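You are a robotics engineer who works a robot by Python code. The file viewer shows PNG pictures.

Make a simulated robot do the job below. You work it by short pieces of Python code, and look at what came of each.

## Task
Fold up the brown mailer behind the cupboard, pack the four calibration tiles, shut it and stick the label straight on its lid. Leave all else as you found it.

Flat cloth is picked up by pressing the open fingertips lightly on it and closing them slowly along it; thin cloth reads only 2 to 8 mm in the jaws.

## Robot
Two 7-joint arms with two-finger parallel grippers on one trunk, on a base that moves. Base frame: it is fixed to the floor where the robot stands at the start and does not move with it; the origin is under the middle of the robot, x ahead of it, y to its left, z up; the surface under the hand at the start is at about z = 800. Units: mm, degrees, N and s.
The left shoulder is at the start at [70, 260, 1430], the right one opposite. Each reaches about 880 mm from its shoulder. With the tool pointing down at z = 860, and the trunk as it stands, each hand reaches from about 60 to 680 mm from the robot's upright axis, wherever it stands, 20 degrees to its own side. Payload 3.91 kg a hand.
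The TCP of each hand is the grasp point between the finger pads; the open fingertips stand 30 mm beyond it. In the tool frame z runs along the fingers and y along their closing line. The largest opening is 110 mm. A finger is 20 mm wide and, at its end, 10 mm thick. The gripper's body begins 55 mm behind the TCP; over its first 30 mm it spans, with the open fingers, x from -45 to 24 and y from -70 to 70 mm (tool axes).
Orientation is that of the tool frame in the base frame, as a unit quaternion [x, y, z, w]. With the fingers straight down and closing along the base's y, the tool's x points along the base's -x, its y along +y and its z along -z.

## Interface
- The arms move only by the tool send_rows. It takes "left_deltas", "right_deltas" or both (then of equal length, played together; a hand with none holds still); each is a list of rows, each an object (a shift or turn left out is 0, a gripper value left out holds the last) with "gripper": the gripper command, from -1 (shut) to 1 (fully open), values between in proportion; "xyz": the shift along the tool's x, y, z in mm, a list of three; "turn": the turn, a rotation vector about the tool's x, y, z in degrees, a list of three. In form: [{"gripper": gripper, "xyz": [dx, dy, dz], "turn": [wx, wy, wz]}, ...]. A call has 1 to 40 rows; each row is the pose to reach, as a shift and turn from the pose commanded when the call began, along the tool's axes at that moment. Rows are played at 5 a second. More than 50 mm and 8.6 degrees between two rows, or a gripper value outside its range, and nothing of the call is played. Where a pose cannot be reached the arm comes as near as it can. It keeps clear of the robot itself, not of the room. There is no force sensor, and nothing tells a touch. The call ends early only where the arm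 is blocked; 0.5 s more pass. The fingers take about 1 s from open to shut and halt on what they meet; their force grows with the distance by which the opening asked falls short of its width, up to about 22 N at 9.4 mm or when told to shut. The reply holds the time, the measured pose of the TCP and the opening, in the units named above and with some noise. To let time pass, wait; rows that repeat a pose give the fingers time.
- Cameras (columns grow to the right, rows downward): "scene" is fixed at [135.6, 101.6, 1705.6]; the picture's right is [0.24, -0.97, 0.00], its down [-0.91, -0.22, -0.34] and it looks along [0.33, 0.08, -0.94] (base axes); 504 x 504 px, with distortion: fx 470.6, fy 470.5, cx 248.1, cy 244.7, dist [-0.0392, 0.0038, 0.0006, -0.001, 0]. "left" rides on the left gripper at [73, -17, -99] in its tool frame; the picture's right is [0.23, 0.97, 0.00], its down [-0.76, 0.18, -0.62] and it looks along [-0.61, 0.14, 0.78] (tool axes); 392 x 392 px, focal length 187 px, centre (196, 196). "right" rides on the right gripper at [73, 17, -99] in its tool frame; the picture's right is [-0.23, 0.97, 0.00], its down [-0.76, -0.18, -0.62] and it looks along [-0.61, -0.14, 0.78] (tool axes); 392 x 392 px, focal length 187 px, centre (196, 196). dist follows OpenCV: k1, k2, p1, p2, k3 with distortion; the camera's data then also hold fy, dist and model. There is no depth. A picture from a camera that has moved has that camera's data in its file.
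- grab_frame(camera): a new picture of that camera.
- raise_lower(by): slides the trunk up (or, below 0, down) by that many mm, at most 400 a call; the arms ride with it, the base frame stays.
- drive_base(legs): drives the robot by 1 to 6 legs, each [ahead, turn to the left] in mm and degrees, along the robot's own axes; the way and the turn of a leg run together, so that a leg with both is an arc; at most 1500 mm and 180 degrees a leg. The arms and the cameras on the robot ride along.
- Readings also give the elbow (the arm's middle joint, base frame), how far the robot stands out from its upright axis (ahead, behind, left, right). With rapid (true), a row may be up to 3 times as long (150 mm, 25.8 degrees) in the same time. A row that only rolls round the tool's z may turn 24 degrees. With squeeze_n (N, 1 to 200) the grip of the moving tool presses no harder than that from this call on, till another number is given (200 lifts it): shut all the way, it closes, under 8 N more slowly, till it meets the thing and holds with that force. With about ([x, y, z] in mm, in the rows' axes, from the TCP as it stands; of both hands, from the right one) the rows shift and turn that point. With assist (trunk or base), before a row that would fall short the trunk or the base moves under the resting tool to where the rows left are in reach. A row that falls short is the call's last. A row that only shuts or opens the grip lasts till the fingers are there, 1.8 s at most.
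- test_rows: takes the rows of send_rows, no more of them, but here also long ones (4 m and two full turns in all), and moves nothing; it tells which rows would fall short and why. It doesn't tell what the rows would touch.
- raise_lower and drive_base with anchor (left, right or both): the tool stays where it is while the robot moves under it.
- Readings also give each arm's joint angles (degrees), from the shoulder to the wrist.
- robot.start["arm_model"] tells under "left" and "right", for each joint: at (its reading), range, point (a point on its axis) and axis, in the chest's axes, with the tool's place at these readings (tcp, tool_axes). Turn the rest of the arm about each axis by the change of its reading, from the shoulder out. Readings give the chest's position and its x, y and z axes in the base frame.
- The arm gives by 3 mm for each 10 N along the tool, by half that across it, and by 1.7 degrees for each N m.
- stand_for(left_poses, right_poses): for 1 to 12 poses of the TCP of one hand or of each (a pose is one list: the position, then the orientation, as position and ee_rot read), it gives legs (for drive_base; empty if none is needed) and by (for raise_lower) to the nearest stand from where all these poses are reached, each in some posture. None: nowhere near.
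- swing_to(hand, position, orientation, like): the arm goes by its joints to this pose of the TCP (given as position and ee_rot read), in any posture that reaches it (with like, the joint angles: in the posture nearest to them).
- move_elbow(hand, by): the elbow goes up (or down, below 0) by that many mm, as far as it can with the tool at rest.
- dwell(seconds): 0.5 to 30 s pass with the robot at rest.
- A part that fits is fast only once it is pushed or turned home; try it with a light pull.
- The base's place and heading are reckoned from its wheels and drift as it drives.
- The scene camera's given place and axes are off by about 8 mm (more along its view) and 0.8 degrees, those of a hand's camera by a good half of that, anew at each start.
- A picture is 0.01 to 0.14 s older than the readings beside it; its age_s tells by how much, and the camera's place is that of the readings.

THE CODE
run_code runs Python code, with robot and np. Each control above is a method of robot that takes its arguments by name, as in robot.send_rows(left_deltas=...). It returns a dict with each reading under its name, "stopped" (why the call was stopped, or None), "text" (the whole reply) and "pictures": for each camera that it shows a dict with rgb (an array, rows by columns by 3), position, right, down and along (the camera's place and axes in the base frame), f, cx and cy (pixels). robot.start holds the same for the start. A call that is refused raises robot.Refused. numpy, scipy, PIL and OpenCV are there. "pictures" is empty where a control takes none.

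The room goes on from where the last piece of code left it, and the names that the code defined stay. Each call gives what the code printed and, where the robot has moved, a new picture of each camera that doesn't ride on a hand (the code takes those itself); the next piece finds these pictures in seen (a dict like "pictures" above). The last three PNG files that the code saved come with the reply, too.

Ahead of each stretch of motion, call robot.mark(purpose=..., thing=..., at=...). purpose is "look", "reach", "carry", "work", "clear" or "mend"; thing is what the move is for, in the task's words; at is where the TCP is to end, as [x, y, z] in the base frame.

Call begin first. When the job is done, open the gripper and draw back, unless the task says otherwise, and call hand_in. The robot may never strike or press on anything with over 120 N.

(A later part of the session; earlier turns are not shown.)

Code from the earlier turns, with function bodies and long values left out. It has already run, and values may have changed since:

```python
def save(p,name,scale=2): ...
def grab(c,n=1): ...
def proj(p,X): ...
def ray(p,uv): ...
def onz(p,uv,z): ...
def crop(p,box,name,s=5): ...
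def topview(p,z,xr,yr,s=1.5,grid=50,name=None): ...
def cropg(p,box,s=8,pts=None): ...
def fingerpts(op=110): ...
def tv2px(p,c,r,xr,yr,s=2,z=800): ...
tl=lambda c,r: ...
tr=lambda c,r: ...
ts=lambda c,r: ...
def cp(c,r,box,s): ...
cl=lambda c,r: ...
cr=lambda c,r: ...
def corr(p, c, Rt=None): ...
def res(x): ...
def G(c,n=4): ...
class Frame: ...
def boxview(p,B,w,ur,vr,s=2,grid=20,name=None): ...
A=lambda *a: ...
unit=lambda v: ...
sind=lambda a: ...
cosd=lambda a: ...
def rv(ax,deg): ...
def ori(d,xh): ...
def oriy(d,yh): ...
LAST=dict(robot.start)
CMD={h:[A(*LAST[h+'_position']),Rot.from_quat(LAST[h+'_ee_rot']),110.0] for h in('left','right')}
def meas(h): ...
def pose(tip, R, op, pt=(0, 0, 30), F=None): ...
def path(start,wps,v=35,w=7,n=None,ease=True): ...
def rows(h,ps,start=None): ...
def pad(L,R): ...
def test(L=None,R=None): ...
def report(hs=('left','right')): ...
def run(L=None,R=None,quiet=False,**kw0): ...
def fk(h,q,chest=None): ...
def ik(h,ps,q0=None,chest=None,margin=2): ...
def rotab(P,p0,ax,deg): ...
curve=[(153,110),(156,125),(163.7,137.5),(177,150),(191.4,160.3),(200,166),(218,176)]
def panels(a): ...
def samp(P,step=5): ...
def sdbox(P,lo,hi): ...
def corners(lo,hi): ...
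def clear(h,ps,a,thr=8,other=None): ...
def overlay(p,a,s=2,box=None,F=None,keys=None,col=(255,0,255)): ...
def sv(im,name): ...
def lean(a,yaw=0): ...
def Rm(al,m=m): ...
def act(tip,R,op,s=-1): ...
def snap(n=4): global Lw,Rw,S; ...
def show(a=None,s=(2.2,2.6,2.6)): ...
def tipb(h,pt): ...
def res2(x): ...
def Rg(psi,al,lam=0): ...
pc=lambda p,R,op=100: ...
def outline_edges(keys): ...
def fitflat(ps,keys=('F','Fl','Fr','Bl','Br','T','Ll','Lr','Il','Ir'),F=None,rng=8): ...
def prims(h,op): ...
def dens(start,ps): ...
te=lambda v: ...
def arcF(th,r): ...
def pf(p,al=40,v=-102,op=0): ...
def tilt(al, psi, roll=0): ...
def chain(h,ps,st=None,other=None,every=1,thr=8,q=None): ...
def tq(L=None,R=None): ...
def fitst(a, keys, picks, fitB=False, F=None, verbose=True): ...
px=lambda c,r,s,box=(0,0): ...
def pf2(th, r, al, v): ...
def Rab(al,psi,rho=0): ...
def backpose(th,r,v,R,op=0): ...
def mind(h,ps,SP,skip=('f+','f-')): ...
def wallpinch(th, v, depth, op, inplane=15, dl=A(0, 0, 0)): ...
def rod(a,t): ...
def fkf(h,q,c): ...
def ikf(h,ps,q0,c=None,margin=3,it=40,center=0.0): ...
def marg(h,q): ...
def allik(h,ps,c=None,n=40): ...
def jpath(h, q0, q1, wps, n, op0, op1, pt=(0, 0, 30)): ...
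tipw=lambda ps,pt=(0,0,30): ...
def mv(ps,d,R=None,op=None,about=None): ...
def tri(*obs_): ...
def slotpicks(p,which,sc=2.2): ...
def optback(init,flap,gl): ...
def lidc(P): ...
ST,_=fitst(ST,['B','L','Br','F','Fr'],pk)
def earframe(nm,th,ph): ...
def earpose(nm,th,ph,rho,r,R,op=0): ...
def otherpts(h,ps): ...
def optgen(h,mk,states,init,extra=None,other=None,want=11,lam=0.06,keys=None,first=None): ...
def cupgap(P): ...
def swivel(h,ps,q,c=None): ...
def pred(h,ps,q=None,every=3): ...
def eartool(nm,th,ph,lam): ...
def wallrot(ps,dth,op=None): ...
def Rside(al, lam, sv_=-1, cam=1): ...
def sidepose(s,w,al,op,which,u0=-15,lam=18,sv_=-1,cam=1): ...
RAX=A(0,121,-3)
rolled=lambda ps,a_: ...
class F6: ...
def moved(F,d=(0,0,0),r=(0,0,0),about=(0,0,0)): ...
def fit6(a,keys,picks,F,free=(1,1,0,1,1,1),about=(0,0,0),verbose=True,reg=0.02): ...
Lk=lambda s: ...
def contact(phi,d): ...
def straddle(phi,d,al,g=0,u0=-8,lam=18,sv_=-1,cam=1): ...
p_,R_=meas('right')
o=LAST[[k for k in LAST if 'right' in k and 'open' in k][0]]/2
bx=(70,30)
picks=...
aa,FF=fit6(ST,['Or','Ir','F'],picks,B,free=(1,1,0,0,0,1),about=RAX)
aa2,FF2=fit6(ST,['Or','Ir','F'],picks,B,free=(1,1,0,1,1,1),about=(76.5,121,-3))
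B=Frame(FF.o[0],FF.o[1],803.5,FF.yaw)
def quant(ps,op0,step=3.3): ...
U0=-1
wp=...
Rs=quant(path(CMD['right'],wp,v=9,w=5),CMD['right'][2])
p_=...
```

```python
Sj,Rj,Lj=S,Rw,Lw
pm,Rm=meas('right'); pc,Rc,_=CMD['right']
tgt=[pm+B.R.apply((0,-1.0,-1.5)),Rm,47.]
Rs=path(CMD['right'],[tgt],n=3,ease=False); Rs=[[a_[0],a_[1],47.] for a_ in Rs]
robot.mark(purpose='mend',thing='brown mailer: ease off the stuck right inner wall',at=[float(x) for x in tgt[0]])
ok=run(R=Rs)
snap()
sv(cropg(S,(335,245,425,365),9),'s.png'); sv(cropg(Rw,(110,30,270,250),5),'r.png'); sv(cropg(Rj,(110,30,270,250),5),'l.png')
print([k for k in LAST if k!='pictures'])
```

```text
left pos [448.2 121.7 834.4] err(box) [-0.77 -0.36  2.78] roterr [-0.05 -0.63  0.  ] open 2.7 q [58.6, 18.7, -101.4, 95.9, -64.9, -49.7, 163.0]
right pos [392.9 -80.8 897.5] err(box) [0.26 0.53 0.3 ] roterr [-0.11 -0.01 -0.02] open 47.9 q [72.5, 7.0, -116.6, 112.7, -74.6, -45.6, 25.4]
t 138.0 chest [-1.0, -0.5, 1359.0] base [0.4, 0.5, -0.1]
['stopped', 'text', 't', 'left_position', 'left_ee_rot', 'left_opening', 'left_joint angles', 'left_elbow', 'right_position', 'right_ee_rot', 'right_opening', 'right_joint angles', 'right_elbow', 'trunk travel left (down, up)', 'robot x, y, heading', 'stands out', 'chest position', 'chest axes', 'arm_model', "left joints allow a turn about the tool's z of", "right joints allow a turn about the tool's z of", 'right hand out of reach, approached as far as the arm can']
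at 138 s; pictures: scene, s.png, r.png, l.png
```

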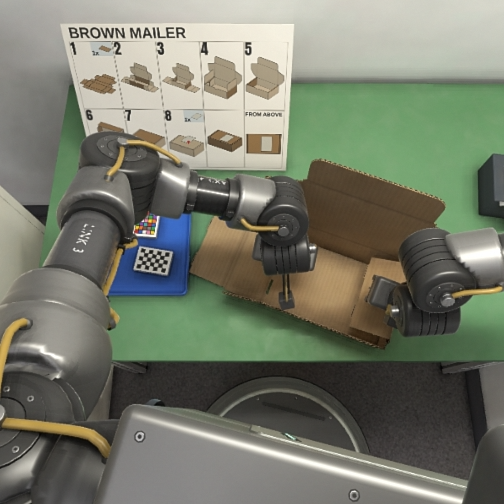

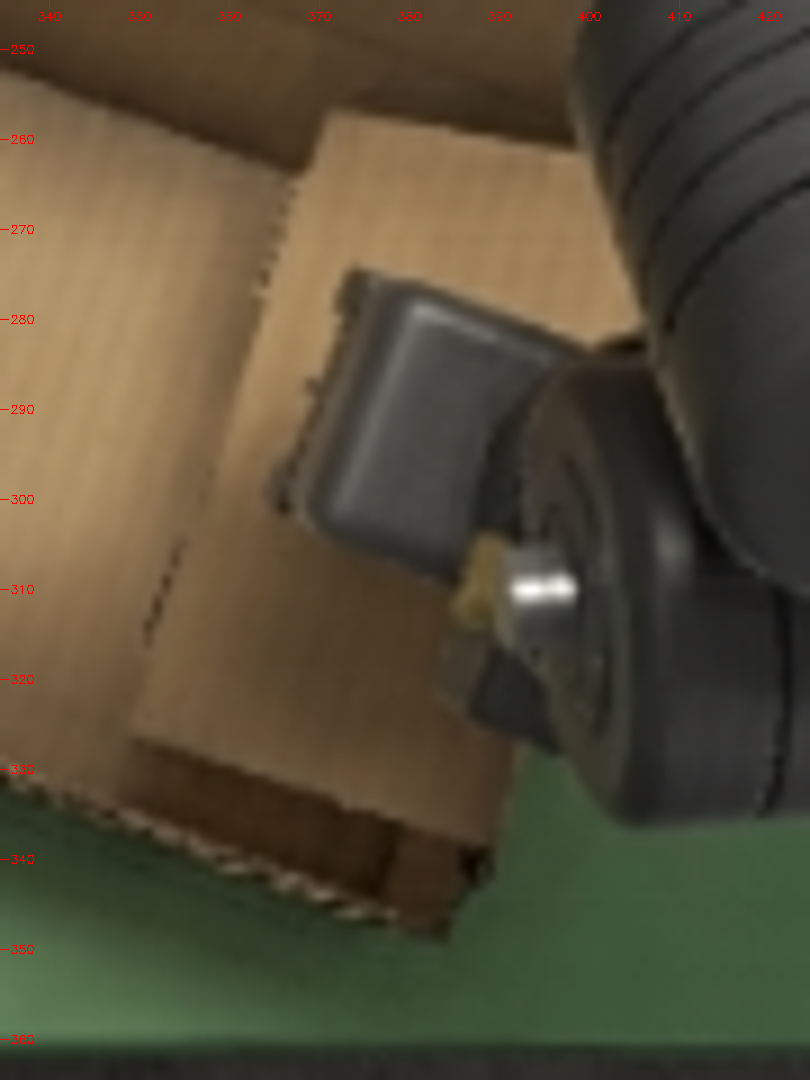

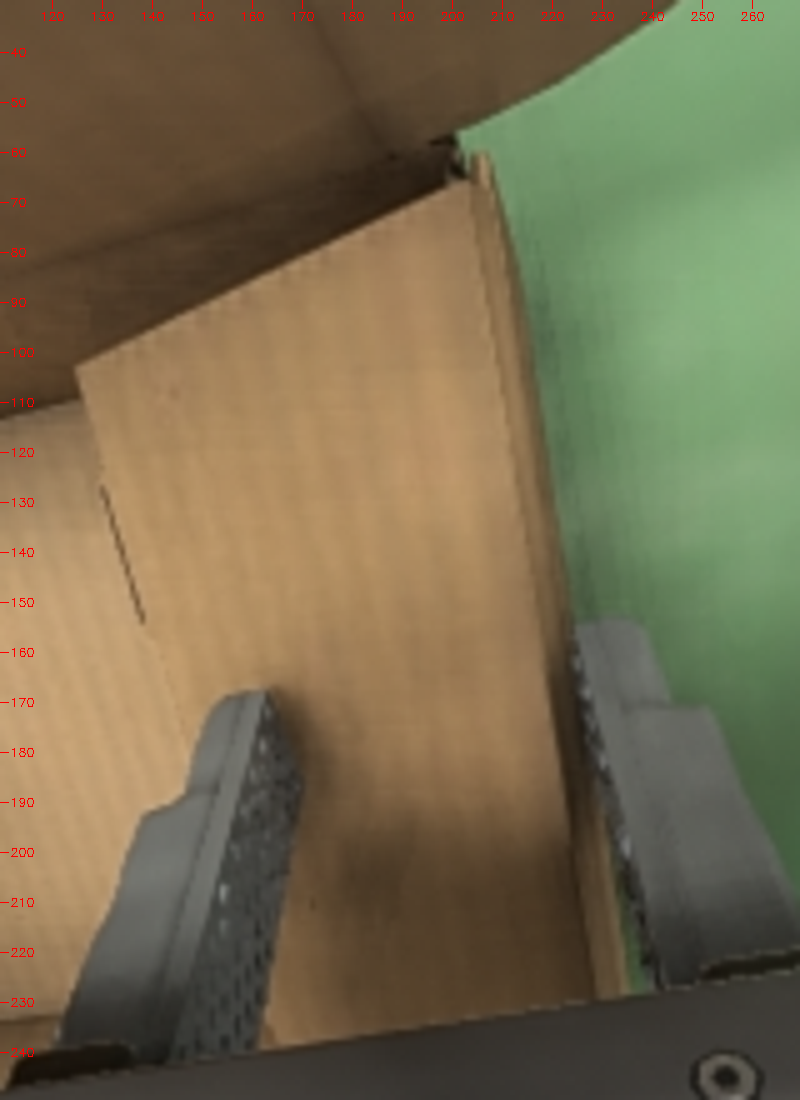

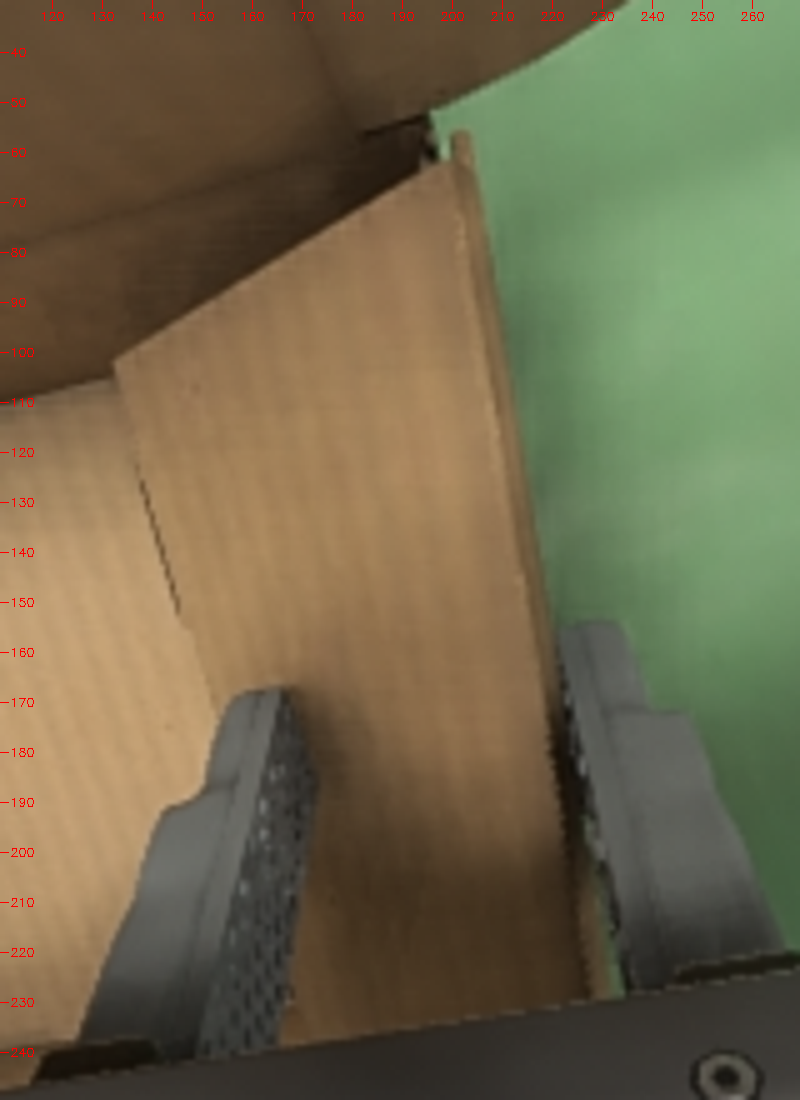

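```python
def panels(a):
    g=lambda k:a.get(k,0); out={}; h=-1.3
    P3=lambda L:np.array([(u,v,h) for u,v in L],float)
    out['base']=P3([(-76.5,-121),(76.5,-121),(76.5,121),(-76.5,121)])
    for nm,su in(('F',-1),('B',1)):
        T=lambda P,su=su,nm=nm:rotab(P,A(su*76.5,0,h),(0,-su,0),g(nm))
        out[nm]=T(P3([(su*76.5,-117.5),(su*152,-117.5),(su*152,117.5),(su*76.5,117.5)]))
        for s,sv in(('l',1),('r',-1)):
            out[nm+s]=T(rotab(P3([(su*u,sv*v) for u,v in[(80,117.5),(150,117.5),(146.5,165),(134,190),(83,190),(80,187)]]),A(0,sv*117.5,h),(sv,0,0),g(nm+s)))
    TL=lambda P:rotab(rotab(P,A(152,0,h),(0,-1,0),g('L')),A(76.5,0,h),(0,-1,0),g('B'))
    out['L']=TL(P3([(152,-110),(301.5,-110),(301.5,110),(152,110)]))
    out['T']=TL(rotab(P3([(301.5,-105),(355,-105),(367,-99),(372,-87),(372,87),(367,99),(355,105),(301.5,105)]),A(301.5,0,h),(0,-1,0),g('T')))
    for s,sv in(('l',1),('r',-1)):
        out['L'+s]=TL(rotab(P3([(u,sv*v) for u,v in curve+[(272,176),(295,110)]]),A(0,sv*110,h),(sv,0,0),g('L'+s)))
        h2=a.get('S'+s,g('I'+s)/2); h3=g('I'+s)-h2
        T1=lambda P:rotab(P,A(0,sv*121,h),(sv,0,0),g('O'+s)); T2=lambda P:T1(rotab(P,A(0,sv*196,h),(sv,0,0),h2)); T3=lambda P:T2(rotab(P,A(0,sv*202.5,h),(sv,0,0),h3))
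        out['O'+s]=T1(P3([(-78,sv*121),(78,sv*121),(78,sv*196),(-78,sv*196)]))
        out['I'+s]=T3(P3([(-74,sv*202.5),(74,sv*202.5),(71.5,sv*275.5),(-71.5,sv*275.5)]))
    return out
picks=[(Rw,(124.7,103),'Ir',2),(Rw,(206,60.5),'Or',2),(Rw,(203,66),'Ir',1),(S,(371,256.6),'Ir',2),(S,(349,326.6),'Ir',3),(S,(384,348.5),'F',1),(S,(388.5,338),'Ir',0),(Rw,(110,113.5),'B',(0,3)),(Rw,(200,56.5),'B',1),(Rw,(233,229),'Or',(2,3))]
a_=dict(ST,Ir=108,Sr=30,F=78)
aa,FF=fit6(a_,['Or','Ir','Sr','F','B'],picks,B,free=(1,1,0,0,0,0),reg=0.2)
print(panels(aa)['Fr'].round(1), panels(aa)['Ir'].round(1))
sv(overlay(S,aa,7,(290,225,425,365),F=FF),'s.png'); sv(overlay(Rw,aa,2.6,F=FF),'r.png')
p_,R_=meas('right'); o=LAST['right_opening']/2
for x in(-10,10): print(B.b(p_+R_.apply((x,-o,30))).round(1),B.b(p_+R_.apply((x,o,30))).round(1))
print((B.R.inv()*R_).as_matrix().round(2))
```

```text
{'Or': 90.3, 'Ir': 110.0, 'Sr': 18.5, 'F': 79.9, 'B': 87.2} d [-2.38 -1.56  0.    0.    0.    0.  ] res [-0.4 -0.4 -0.8 -0.4 -0.8 -0.5 -0.   0.6  0.2  0.8  1.1  0.4  0.6  1.7  0.1 -0.6  0.2 -0.8]
[[ -77.1 -117.5    2.1]
 [ -89.4 -117.5   71.1]
 [ -42.  -118.3   75.9]
 [ -15.2 -118.8   68. ]
 [  -6.3 -118.8   17.8]
 [  -8.7 -118.7   14.3]] [[ -74.  -118.6   79.9]
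 [  74.  -118.6   79.9]
 [  71.5  -50.1   54.5]
 [ -71.5  -50.1   54.5]]
[ -2.8 -74.3  64. ] [  -2.9 -122.1   60.9]
[ 16.1 -74.8  70.5] [  16.  -122.6   67.3]
[[ 0.95 -0.    0.32]
 [-0.02 -1.    0.06]
 [ 0.32 -0.07 -0.94]]
at 138 s; pictures: s.png, r.png
```

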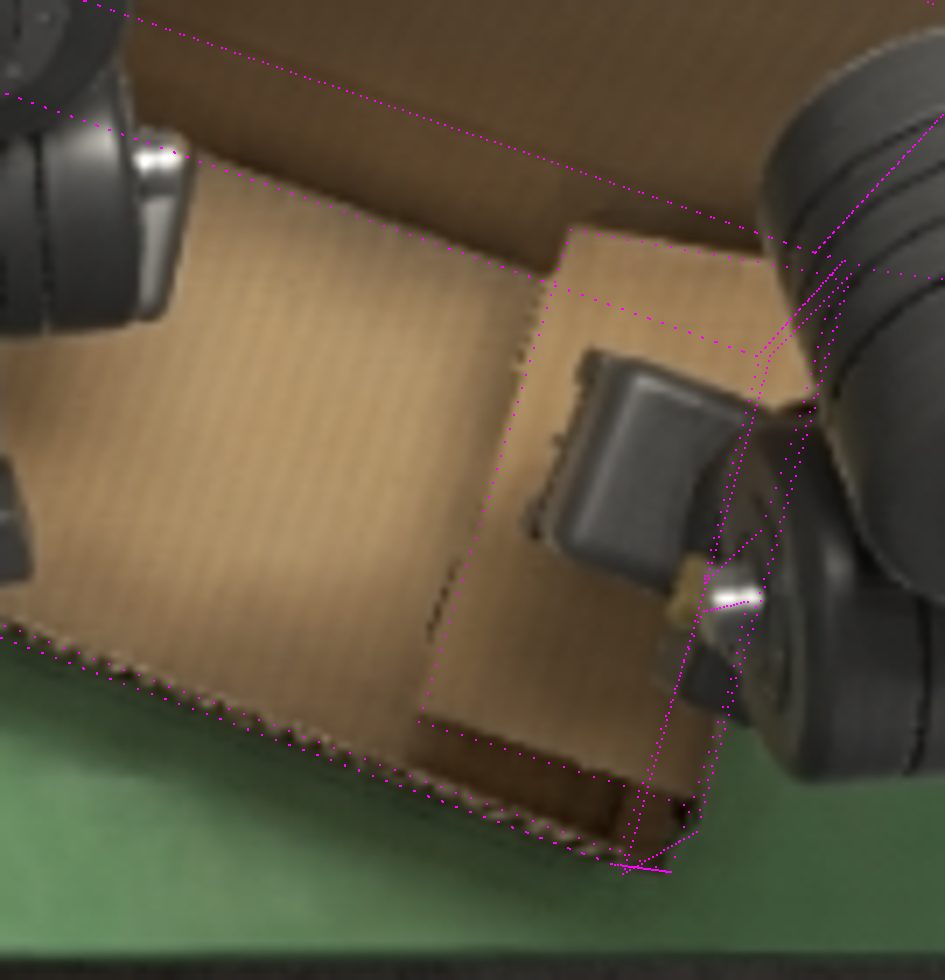

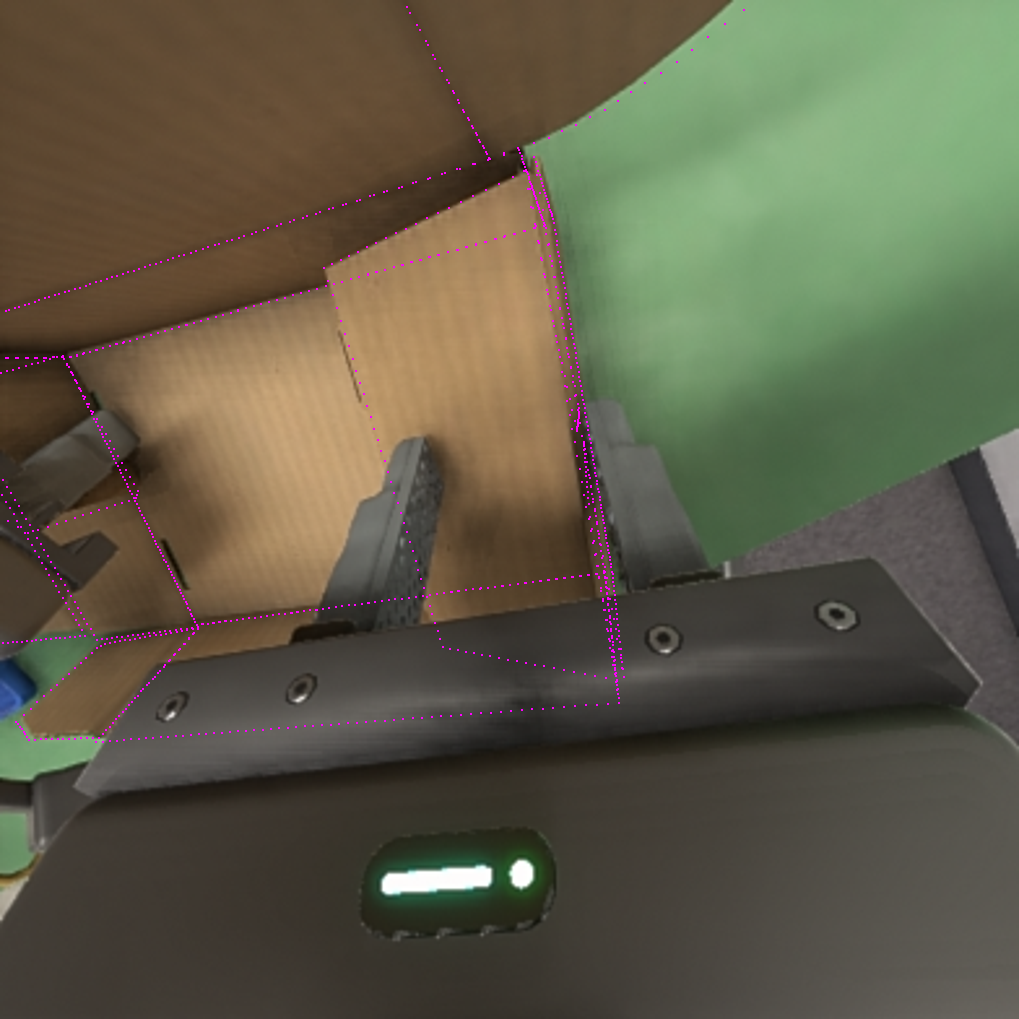

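```python
B=Frame(FF.o[0],FF.o[1],803.5,FF.yaw); ST.update(Or=90,Ir=110,Sr=18.5,F=79.5,B=87)
def Rg(gam,lam,al=0):
    z=unit(A(sind(lam),cosd(lam)*sind(al),-cosd(lam)*cosd(al))); y=A(-sind(gam),-cosd(gam),0); y=y+A(0,0,1)*(-(y@z)/z[2]); return oriy(z,y)
def wallplane(phi,h2,sv_=-1):
    H3=A(0,sv_*(121-6.5*sind(h2)),73.5+6.5*cosd(h2)); t=A(0,-sv_*sind(phi),cosd(phi)); n=A(0,sv_*cosd(phi),sind(phi)); return H3+1.5*n,t,n
def oninner(phi,h2,d,u,R,op,xc=10,pen=0):
    # inner finger's pad corner x=xc over the point (d,u) of the inner wall; nearest tip corner just touches
    o,t,n=wallplane(phi,h2); h=op/2; ref=A(xc,-h,30); C=np.array([(x,y,30) for x in(-10,10) for y in(-h,-h-10)])
    off=(R.apply(C-ref)@n).min(); return pose(o+t*d+A(u,0,0)-n*(off+pen),R,op,ref)
p_,R_=meas('right'); o_,t_,n_=wallplane(110,18.5)
for x in(-10,10): c=B.b(tipw(CMD['right'],(x,-23.5,30))); print(c.round(1),((c-o_)@t_).round(1),((c-o_)@n_).round(1))
PEN=1.5
wpA=[oninner(110,18.5,47,-1.5,Rg(12,18,2),72,-10,PEN),oninner(110,18.5,47,-2.5,Rg(28,18),100,-10,PEN),oninner(110,18.5,47,-3.5,Rg(42,18),110,-10,PEN)]
c=B.b(tipw(wpA[-1],(10,-55,30))); d2=(c-o_)@t_; print('second corner',c.round(1),d2)
wpA+=[oninner(110,18.5,d2,c[0]-2,Rg(60,18),110,10,PEN),oninner(110,18.5,d2,c[0]-4,Rg(80,18),110,10,PEN)]
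RsA=dens(CMD['right'],wpA)
print(len(RsA),tq(R=RsA)); pred('right',RsA,every=4)
for p_ in RsA: print([B.b(tipw(p_,(x,p_[2]/2,30))).round() for x in(-10,10)],clear('right',p_,ST,thr=9,other=CMD['left']))
```

```text
[ -0.7 -73.7  63.8] 48.0 -1.0
[ 18.2 -74.2  70.2] 45.3 4.9
second corner [ 10.3 -88.4  68.5] 32.544142948052
12 OK
   0 [  72.    7. -117.  113.  -76.  -45.   33.] [ 426. -280. 1231.] 0.0
   4 [  72.    3. -122.  116.  -80.  -46.   73.] [ 424. -257. 1226.] 0.0
   8 [  72.   -2. -125.  115.  -80.  -45.  103.] [ 423. -222. 1227.] 0.0
   11 [  72.   -5. -125.  113.  -79.  -43.  123.] [ 420. -200. 1229.] 0.0
  min cupboard gap 793 max err 0.0
[array([  -8., -133.,   58.]), array([  11., -135.,   65.])] ['f-/Ir 2']
[array([ -16., -145.,   56.]), array([   2., -149.,   62.])] ['f-/Ir 2']
[array([ -32., -154.,   53.]), array([ -14., -161.,   58.])] ['f-/Ir 1']
[array([ -49., -162.,   49.]), array([ -32., -172.,   54.])] ['f-/Ir 0']
[array([ -62., -159.,   45.]), array([ -47., -171.,   50.])] ['f-/Ir 0']
[array([ -75., -154.,   41.]), array([ -62., -168.,   45.])] ['f-/Ir 0']
[array([ -82., -145.,   39.]), array([ -69., -160.,   43.])] ['f-/Ir 1']
[array([ -87., -134.,   37.]), array([ -77., -151.,   41.])] ['f-/Ir 2']
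[array([ -93., -124.,   36.]), array([ -83., -141.,   39.])] ['f-/Ir 2']
[array([ -96., -112.,   35.]), array([ -88., -130.,   37.])] ['f-/Ir 3']
[array([-98., -99.,  34.]), array([ -93., -118.,   36.])] ['f-/Ir 3']
[array([-100.,  -87.,   34.]), array([ -97., -107.,   35.])] ['f-/Ir 3']
at 138 s; pictures: scene
```

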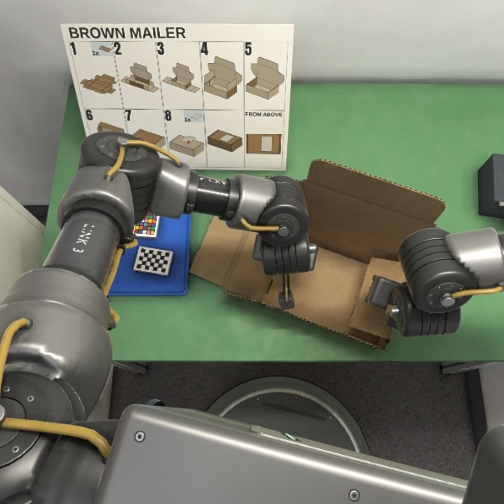

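```python
def lead(ps,f=0.7):
    return [[p_[0],p_[1],p_[2]+f*(ps[min(i+1,len(ps)-1)][2]-p_[2])] for i,p_ in enumerate(ps)]
RsA=[]
for g,op,du in((4,55,0),(9,64,.3),(15,73,.6),(21,82,1),(28,91,1.3),(35,100,1.6),(42,110,2)):
    RsA.append(oninner(110,18.5,47.5,-1-du,Rg(g,18,max(0,3.5-g/4)),op,-10,1.2))
c=B.b(tipw(RsA[-1],(10,-55,30))); d2=(c-o_)@t_
for g,du in((50,.6),(58,1.2),(66,1.8),(74,2.4),(80,3)):
    RsA.append(oninner(110,18.5,d2+du,c[0]-du,Rg(g,18),110,10,1.2))
RsA=lead(dens(CMD['right'],RsA))
print(len(RsA),tq(R=RsA))
if tq(R=RsA)=='OK':
    robot.mark(purpose='mend',thing='brown mailer: bring the free finger outside the front wall',at=[float(x) for x in RsA[-1][0]])
    ok=run(R=RsA)
    snap(); show(ST)
```

```text
12 OK
left pos [448.1 121.8 834.2] err(box) [-0.88 -0.27  2.58] roterr [ 0.12 -0.74 -0.21] open 2.7 q [58.5, 18.6, -101.5, 95.8, -64.8, -49.9, 162.7]
right pos [341.4 -60.6 882.1] err(box) [ 0.38 -0.6  -0.28] roterr [ 0.02 -0.67 -0.35] open 109.6 q [75.0, -8.2, -129.2, 113.3, -75.5, -42.0, 125.4]
t 140.7 chest [1.0, -0.4, 1358.6] base [0.4, 0.5, -0.1]
at 141 s; pictures: scene, s.png, l.png, r.png
```

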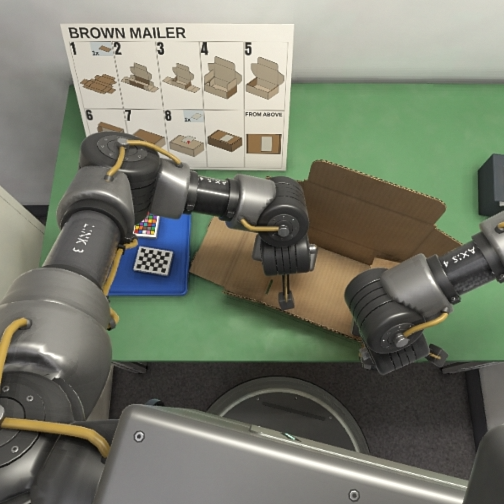

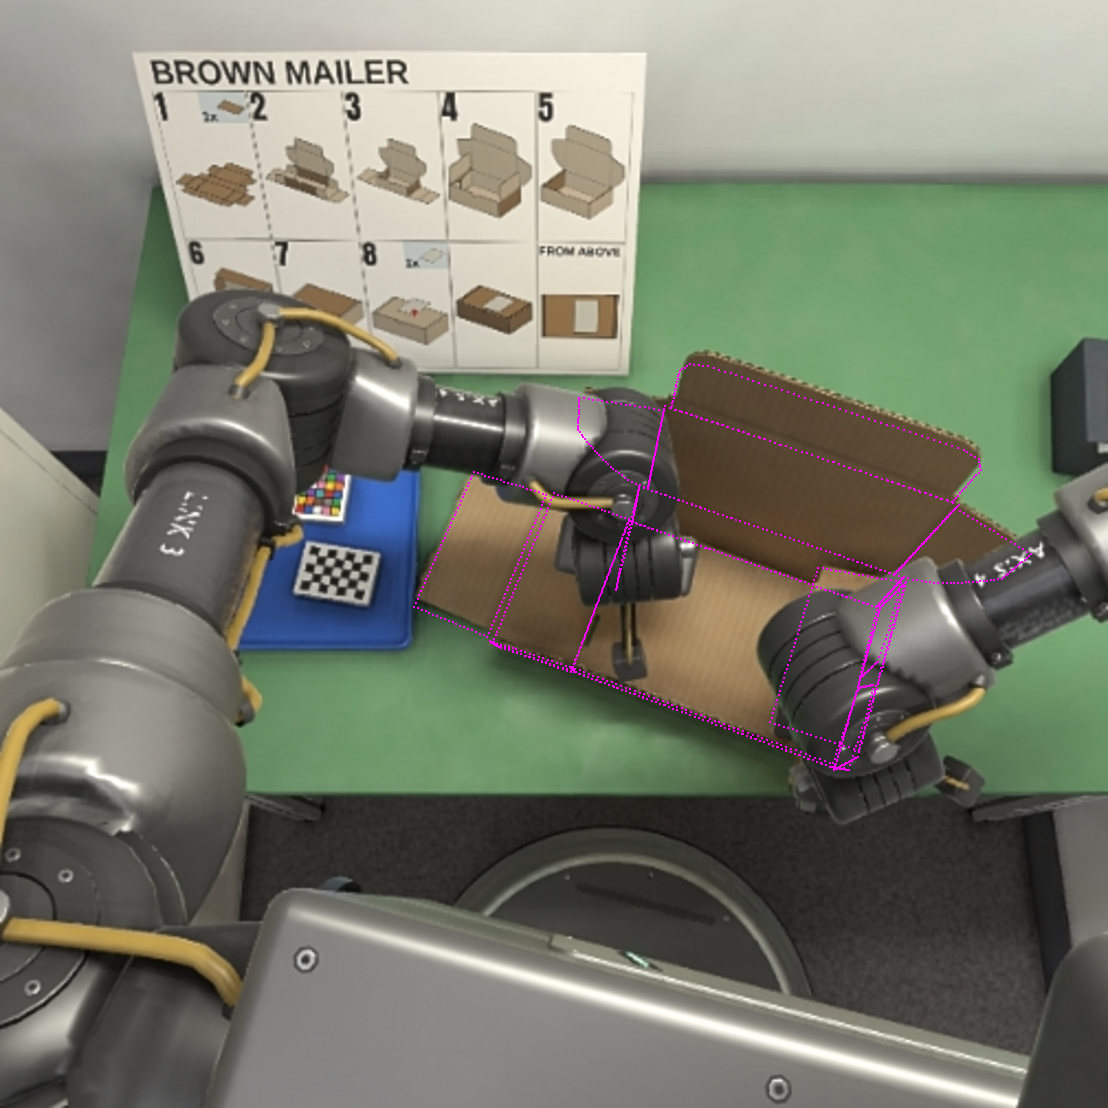

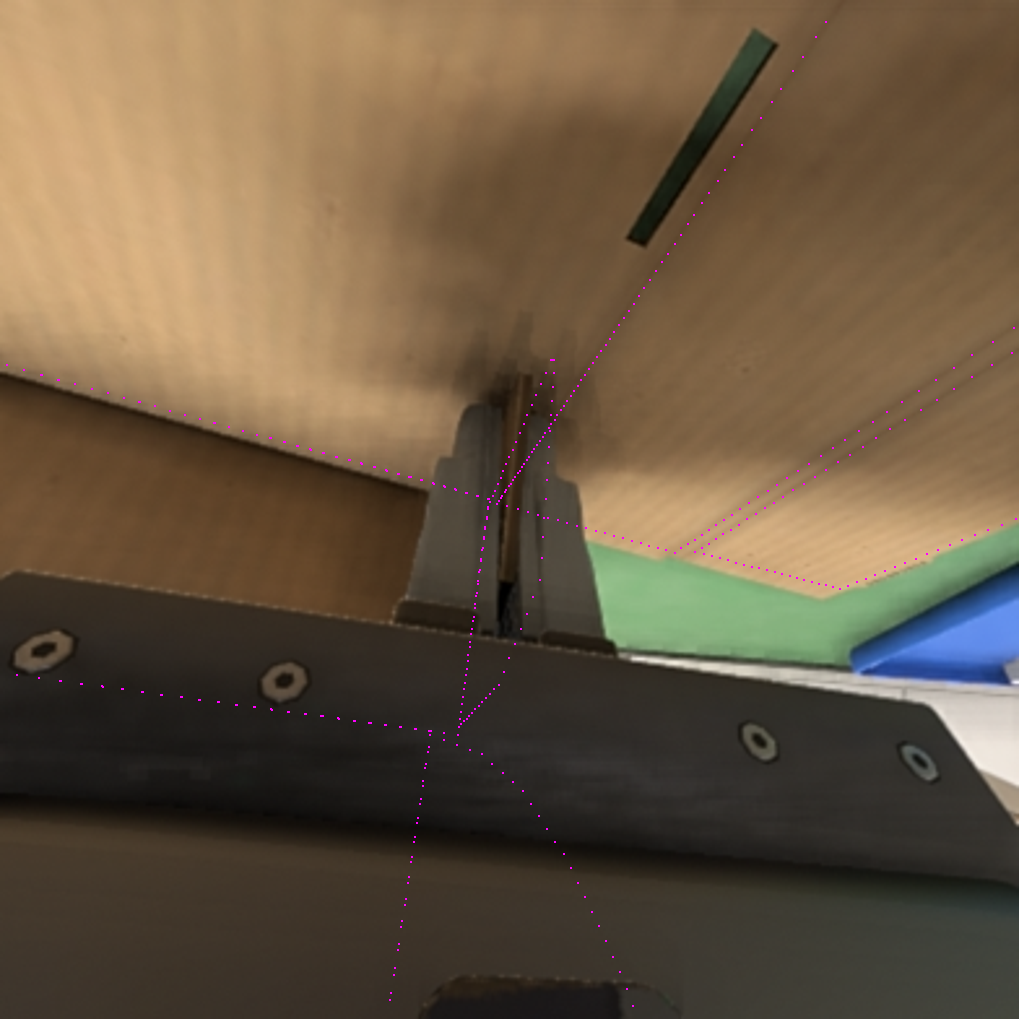

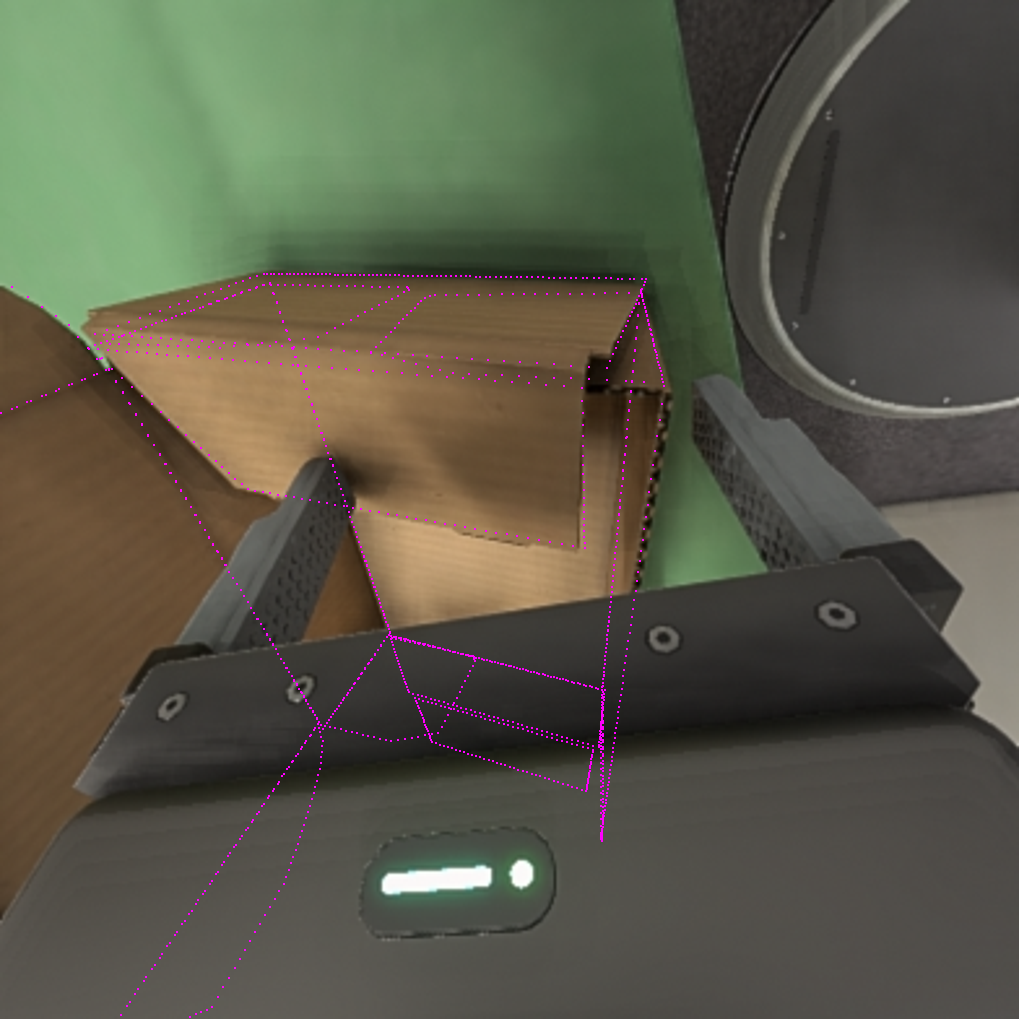

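```python
sv(cropg(Rw,(195,95,285,225),8),'r.png'); sv(cropg(Rw,(20,95,150,205),8),'l.png')
picks=[(Rw,px(579,548,2.6),'Ir',3),(Rw,px(586,368,2.6),'Ir',0),(Rw,px(235,486,2.6),'Ir',2),(Rw,px(84,327,2.6),'Ir',1),(Rw,px(90,313,2.6),'Or',2),(Rw,px(610,356,2.6),'Or',3),(Rw,px(667,390,2.6),'F',1),(Rw,px(644,280,2.6),None,A(-78,-122.5,-2)),(Rw,px(265,272,2.6),None,A(78,-122.5,-2)),(Rw,px(637,590,2.6),'F',(1,2)),(Rw,px(590,389,2.6),'Fr',(1,2)),(Rw,px(388,628,2.6),'B',(0,3))]
aa,FF=fit6(ST,['Or','Ir','Sr','F','Fr'],picks,B,free=(1,1,0,0,0,1),reg=0.1,about=(0,-121,0))
sv(overlay(Rw,aa,4,(20,90,290,260),F=FF),'s.png')
p_,R_=meas('right'); o=LAST['right_opening']/2
for x in(-10,10): print(FF.b(p_+R_.apply((x,-o,30))).round(1),FF.b(p_+R_.apply((x,o,30))).round(1))
```

```text
{'Or': 85.7, 'Ir': 110.8, 'Sr': 15.7, 'F': 79.2, 'Fr': 91.2} d [-0.49  1.18  0.    0.    0.   -0.45] res [ 0.8  0.2 -0.3 -0.4  0.1  0.  -1.2  0.7 -0.9  1.1 -0.  -1.2  0.1  0.9  1.1 -0.2 -0.  -0.6  0.1  0.   0.9]
[  5.2 -67.4  67. ] [-97.2 -85.7  32.3]
[  8.3 -87.1  68. ] [ -94.  -105.4   33.4]
at 141 s; pictures: r.png, l.png, s.png
```

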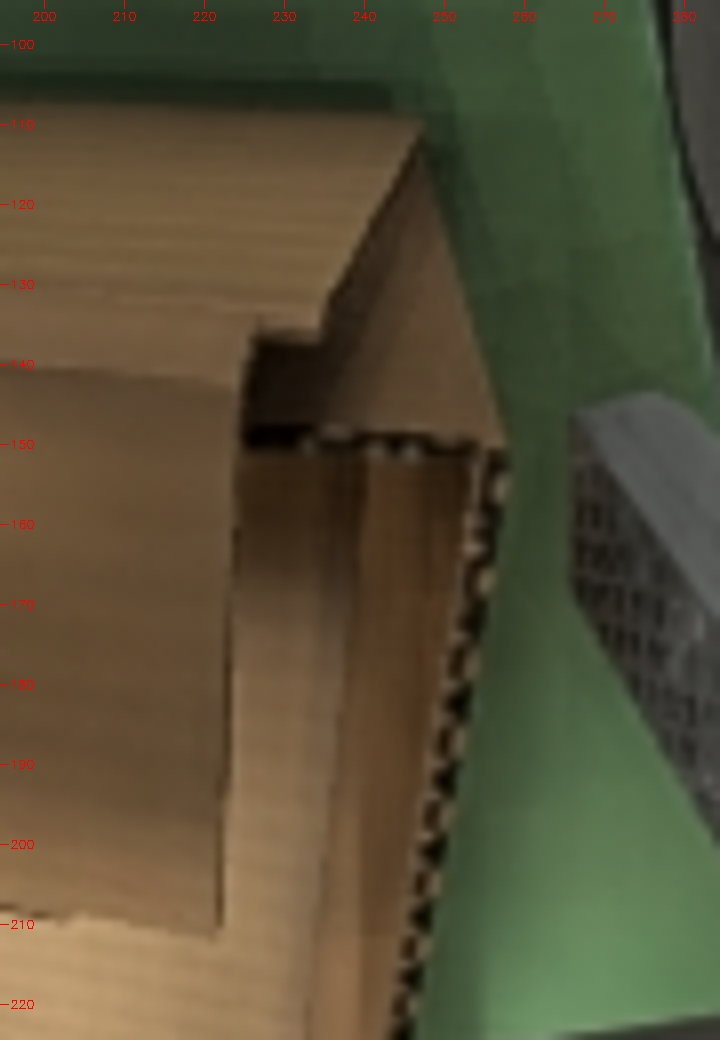

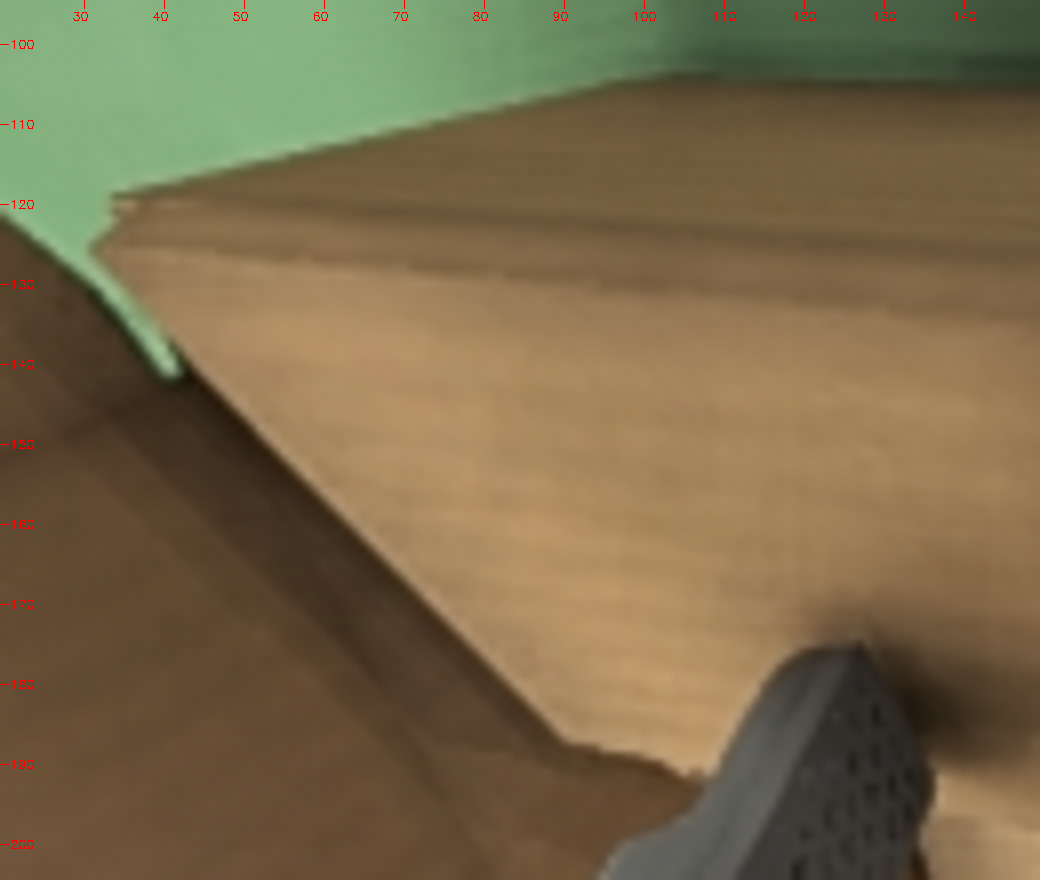

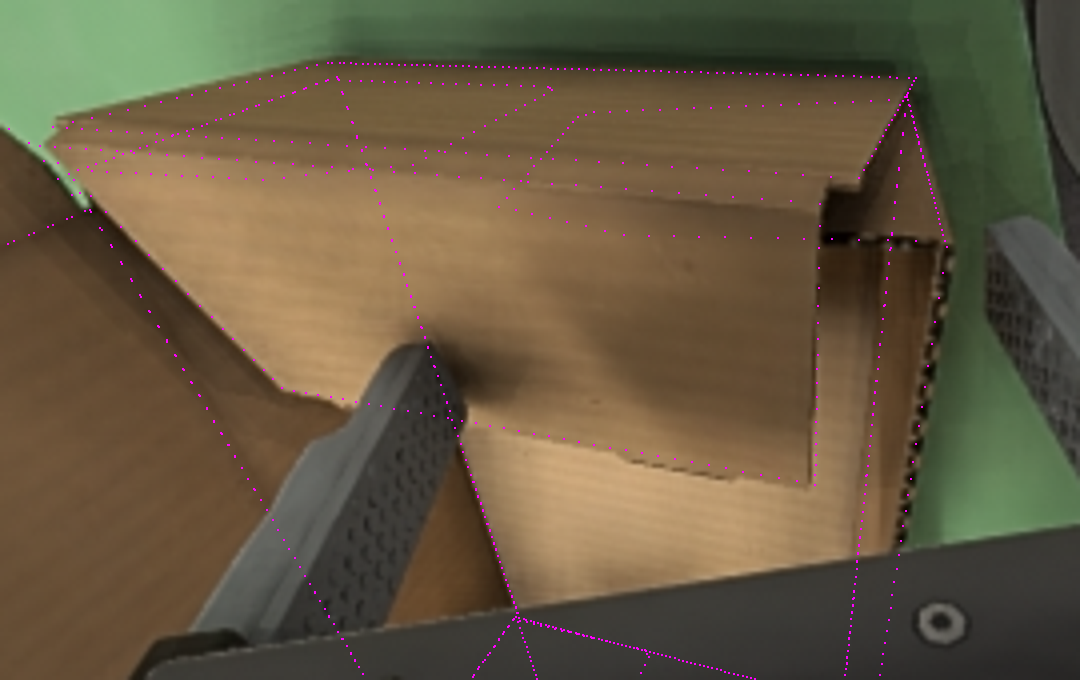

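```python
B=Frame(FF.o[0],FF.o[1],803.5,FF.yaw)
from scipy.optimize import brentq
def hook(phi,h2,d,u,R,Fang,pen=0.8):
    nF=A(-sind(Fang),0,-cosd(Fang)); oF=A(-76.5,0,-1.5)+1.5*nF
    def gap(op):
        ps=oninner(phi,h2,d,u,R,op,10,pen); return min((B.b(tipw(ps,(x,op/2,30)))-oF)@nF for x in(-10,10))
    op=brentq(gap,40,130); return oninner(phi,h2,d,u,R,op,10,pen)
UF=8.0
hs=[(97,20,Rg(80,18),78.5),(88,25,Rg(80,18),82),(88,30,Rg(80,18,1),88),(98,42,Rg(80,16,3),88.3),(110,52,Rg(80,14,5),88.2),(122,60,Rg(80,12,7),88)]
wpB=[hook(ph_,h2,40,UF,R,Fa) for ph_,h2,R,Fa in hs]
for p_ in wpB: print(round(p_[2],1),B.b(tipw(p_,(10,-p_[2]/2,30))).round(1),[B.b(tipw(p_,(x,p_[2]/2,30))).round(1) for x in(-10,10)])
fin=hook(143,72,40,UF,Rg(80,11,8),87.5); print(fin[2],[B.b(tipw(fin,(x,fin[2]/2,30))).round(1) for x in(-10,10)])
print(tq(R=dens(CMD['right'],wpB+[fin]))); pred('right',wpB+[fin],every=2)
```

```text
101.7 [  8.  -79.   75.4] [array([-90.5, -76.1,  43.4]), array([-87.4, -95.8,  44.4])]
99.8 [  8.  -78.4  83.2] [array([-88.8, -75.1,  51.7]), array([-85.6, -94.9,  52.8])]
93.8 [  8.  -77.8  82.6] [array([-83.2, -73.6,  53.1]), array([-79.9, -93.4,  53.8])]
92.5 [  8.  -76.9  73.5] [array([-82.9, -72.7,  47.6]), array([-79.5, -92.4,  47.5])]
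91.7 [  8.  -78.1  64.5] [array([-83. , -73.8,  42.1]), array([-79.3, -93.5,  41.3])]
91.0 [  8.  -81.1  56.1] [array([-83.1, -76.9,  37.1]), array([-79.3, -96.5,  35.6])]
90.56344475776476 [array([-83. , -86. ,  26.7]), array([ -79.1, -105.6,   24.7])]
OK
   0 [  76.   -9. -128.  113.  -76.  -40.  125.] [ 426. -179. 1253.] 0.0
   2 [  78.   -8. -127.  115.  -75.  -40.  125.] [ 429. -183. 1261.] 0.0
   4 [  76.   -1. -125.  114.  -66.  -41.  112.] [ 432. -228. 1248.] 0.0
   6 [  73.    6. -124.  113.  -58.  -43.   99.] [ 427. -277. 1230.] 0.0
  min cupboard gap 772 max err 0.0
at 141 s; pictures: scene
```

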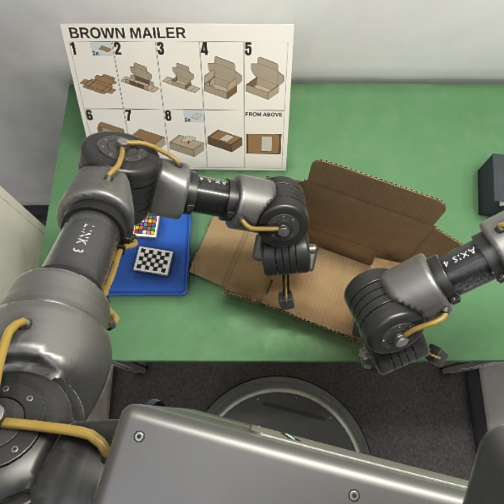

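```python
def hook2(phi,h2,d,op,R,Fang,pen=0.8):
    nF=A(-sind(Fang),0,-cosd(Fang)); oF=A(-76.5,0,-1.5)+1.5*nF
    gap=lambda u:min((B.b(tipw(oninner(phi,h2,d,u,R,op,10,pen),(x,op/2,30)))-oF)@nF for x in(-10,10))
    return oninner(phi,h2,d,brentq(gap,-60,60),R,op,10,pen)
RsB=[oninner(105,17,38,UF,Rg(80,18),106,10,0.8),wpB[0],oninner(90,24,40,UF,Rg(80,18),98,10,0.8),hook2(88,30,40,93,Rg(80,18,1),88.5)]
RsB=lead(RsB,0.4)
robot.mark(purpose='mend',thing='brown mailer: stand the front wall upright so its ear clears the fold',at=[float(x) for x in RsB[-1][0]])
ok=run(R=RsB)
ST.update(F=88,Ir=88,Sr=30,Or=90)
snap(); sv(overlay(Rw,ST,4,(20,90,290,260)),'r.png'); sv(overlay(S,ST,2.2),'s.png')
```

```text
left pos [448.2 121.9 834.2] err(box) [-0.79 -0.16  2.58] roterr [-0.02 -0.63 -0.11] open 2.7 q [58.5, 18.6, -101.5, 95.8, -64.7, -49.9, 162.8]
right pos [348.8 -51.1 900.6] err(box) [-1.11  0.12  0.6 ] roterr [-0.35  0.24 -0.26] open 92.9 q [77.3, -7.9, -126.4, 114.1, -75.7, -39.2, 124.7]
t 141.9 chest [1.0, -0.9, 1358.6] base [0.4, 0.5, -0.1]
at 142 s; pictures: scene, r.png, s.png
```

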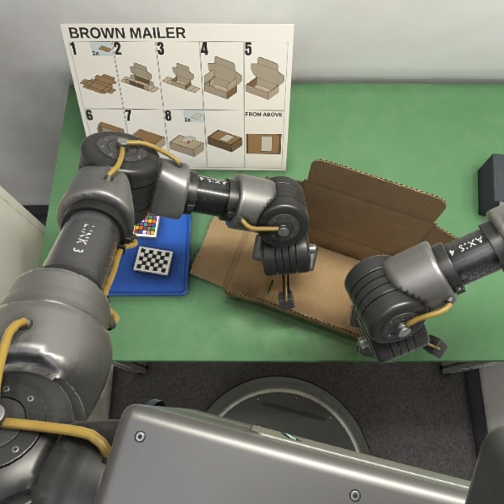

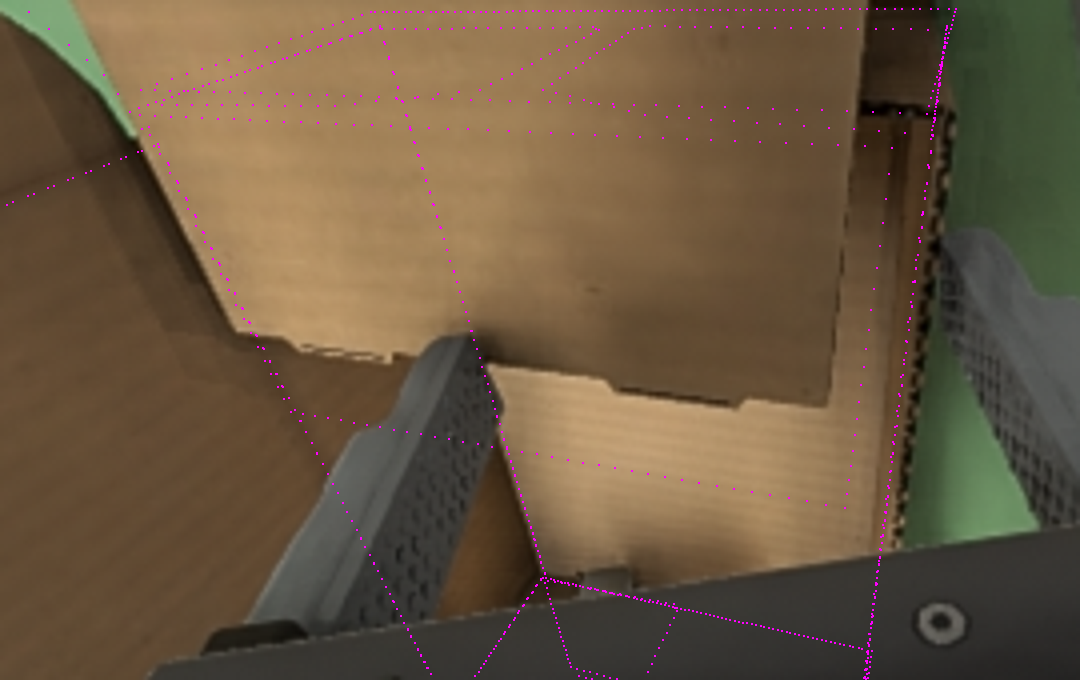

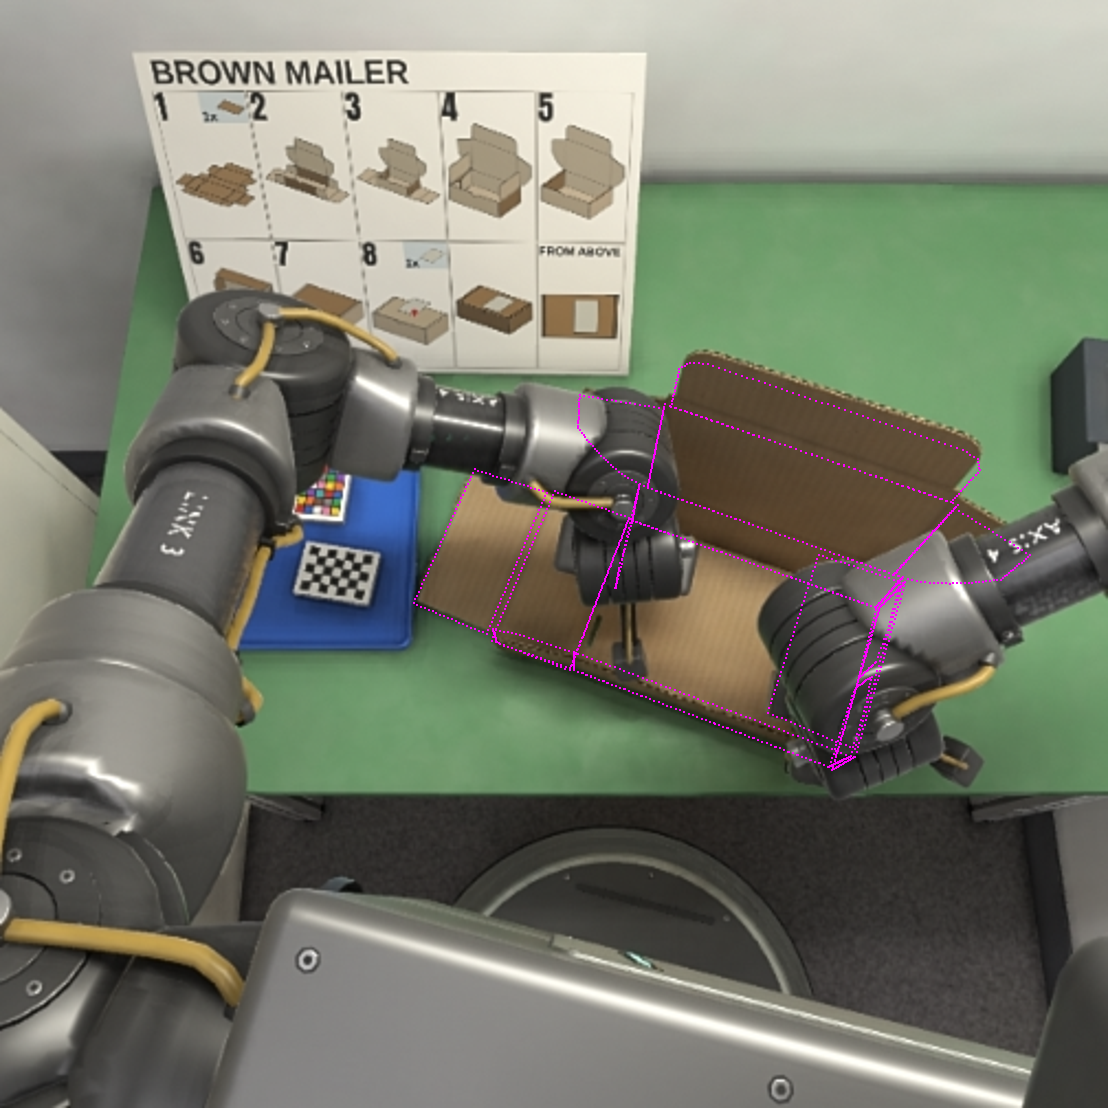

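```python
sv(overlay(Rw,None,2.6),'l.png')
bx=(20,90)
picks=[(Rw,px(828,405,4,bx),'Ir',3),(Rw,px(235,329,4,bx),'Ir',2),(Rw,px(865,0,4,bx),'Ir',(0,3)),(Rw,px(72,0,4,bx),'Ir',(1,2)),(Rw,px(950,113,4,bx),'F',1),(Rw,px(898,545,4,bx),'F',(1,2)),(Rw,px(863,107,4,bx),'Fr',(1,2)),(Rw,px(541,575,4,bx),'B',(0,3)),(Rw,px(500,425,4,bx),'B',(0,3))]
aa,FF=fit6(dict(ST,Or=70,Ir=105),['Or','Ir','Sr','F','Fr'],picks,B,free=(1,1,0,0,0,1),reg=0.5,about=(0,-121,0))
sv(overlay(Rw,aa,2.6,F=FF),'r.png'); sv(cropg(S,(215,250,345,335),8),'s.png')
p_,R_=meas('right'); o=LAST['right_opening']/2
for x in(-10,10): print(FF.b(p_+R_.apply((x,-o,30))).round(1),FF.b(p_+R_.apply((x,o,30))).round(1))
print(panels(aa)['Ir'].round(1))
```

```text
{'Or': 74.5, 'Ir': 101.4, 'Sr': 11.3, 'F': 83.0, 'Fr': 86.3} d [ 4.23 -1.8   0.    0.    0.    0.83] res [ 0.9 -0.  -0.2  0.1 -0.8 -0.   0.1  0.5  0.2 -0.  -1.1  1.7]
[  0.  -56.5  82.2] [-87.4 -70.4  54.1]
[  2.9 -76.3  83. ] [-84.6 -90.2  54.9]
[[ -74.  -141.5   77.5]
 [  74.  -141.5   77.5]
 [  71.5  -68.6   82.6]
 [ -71.5  -68.6   82.6]]
at 142 s; pictures: l.png, r.png, s.png
```

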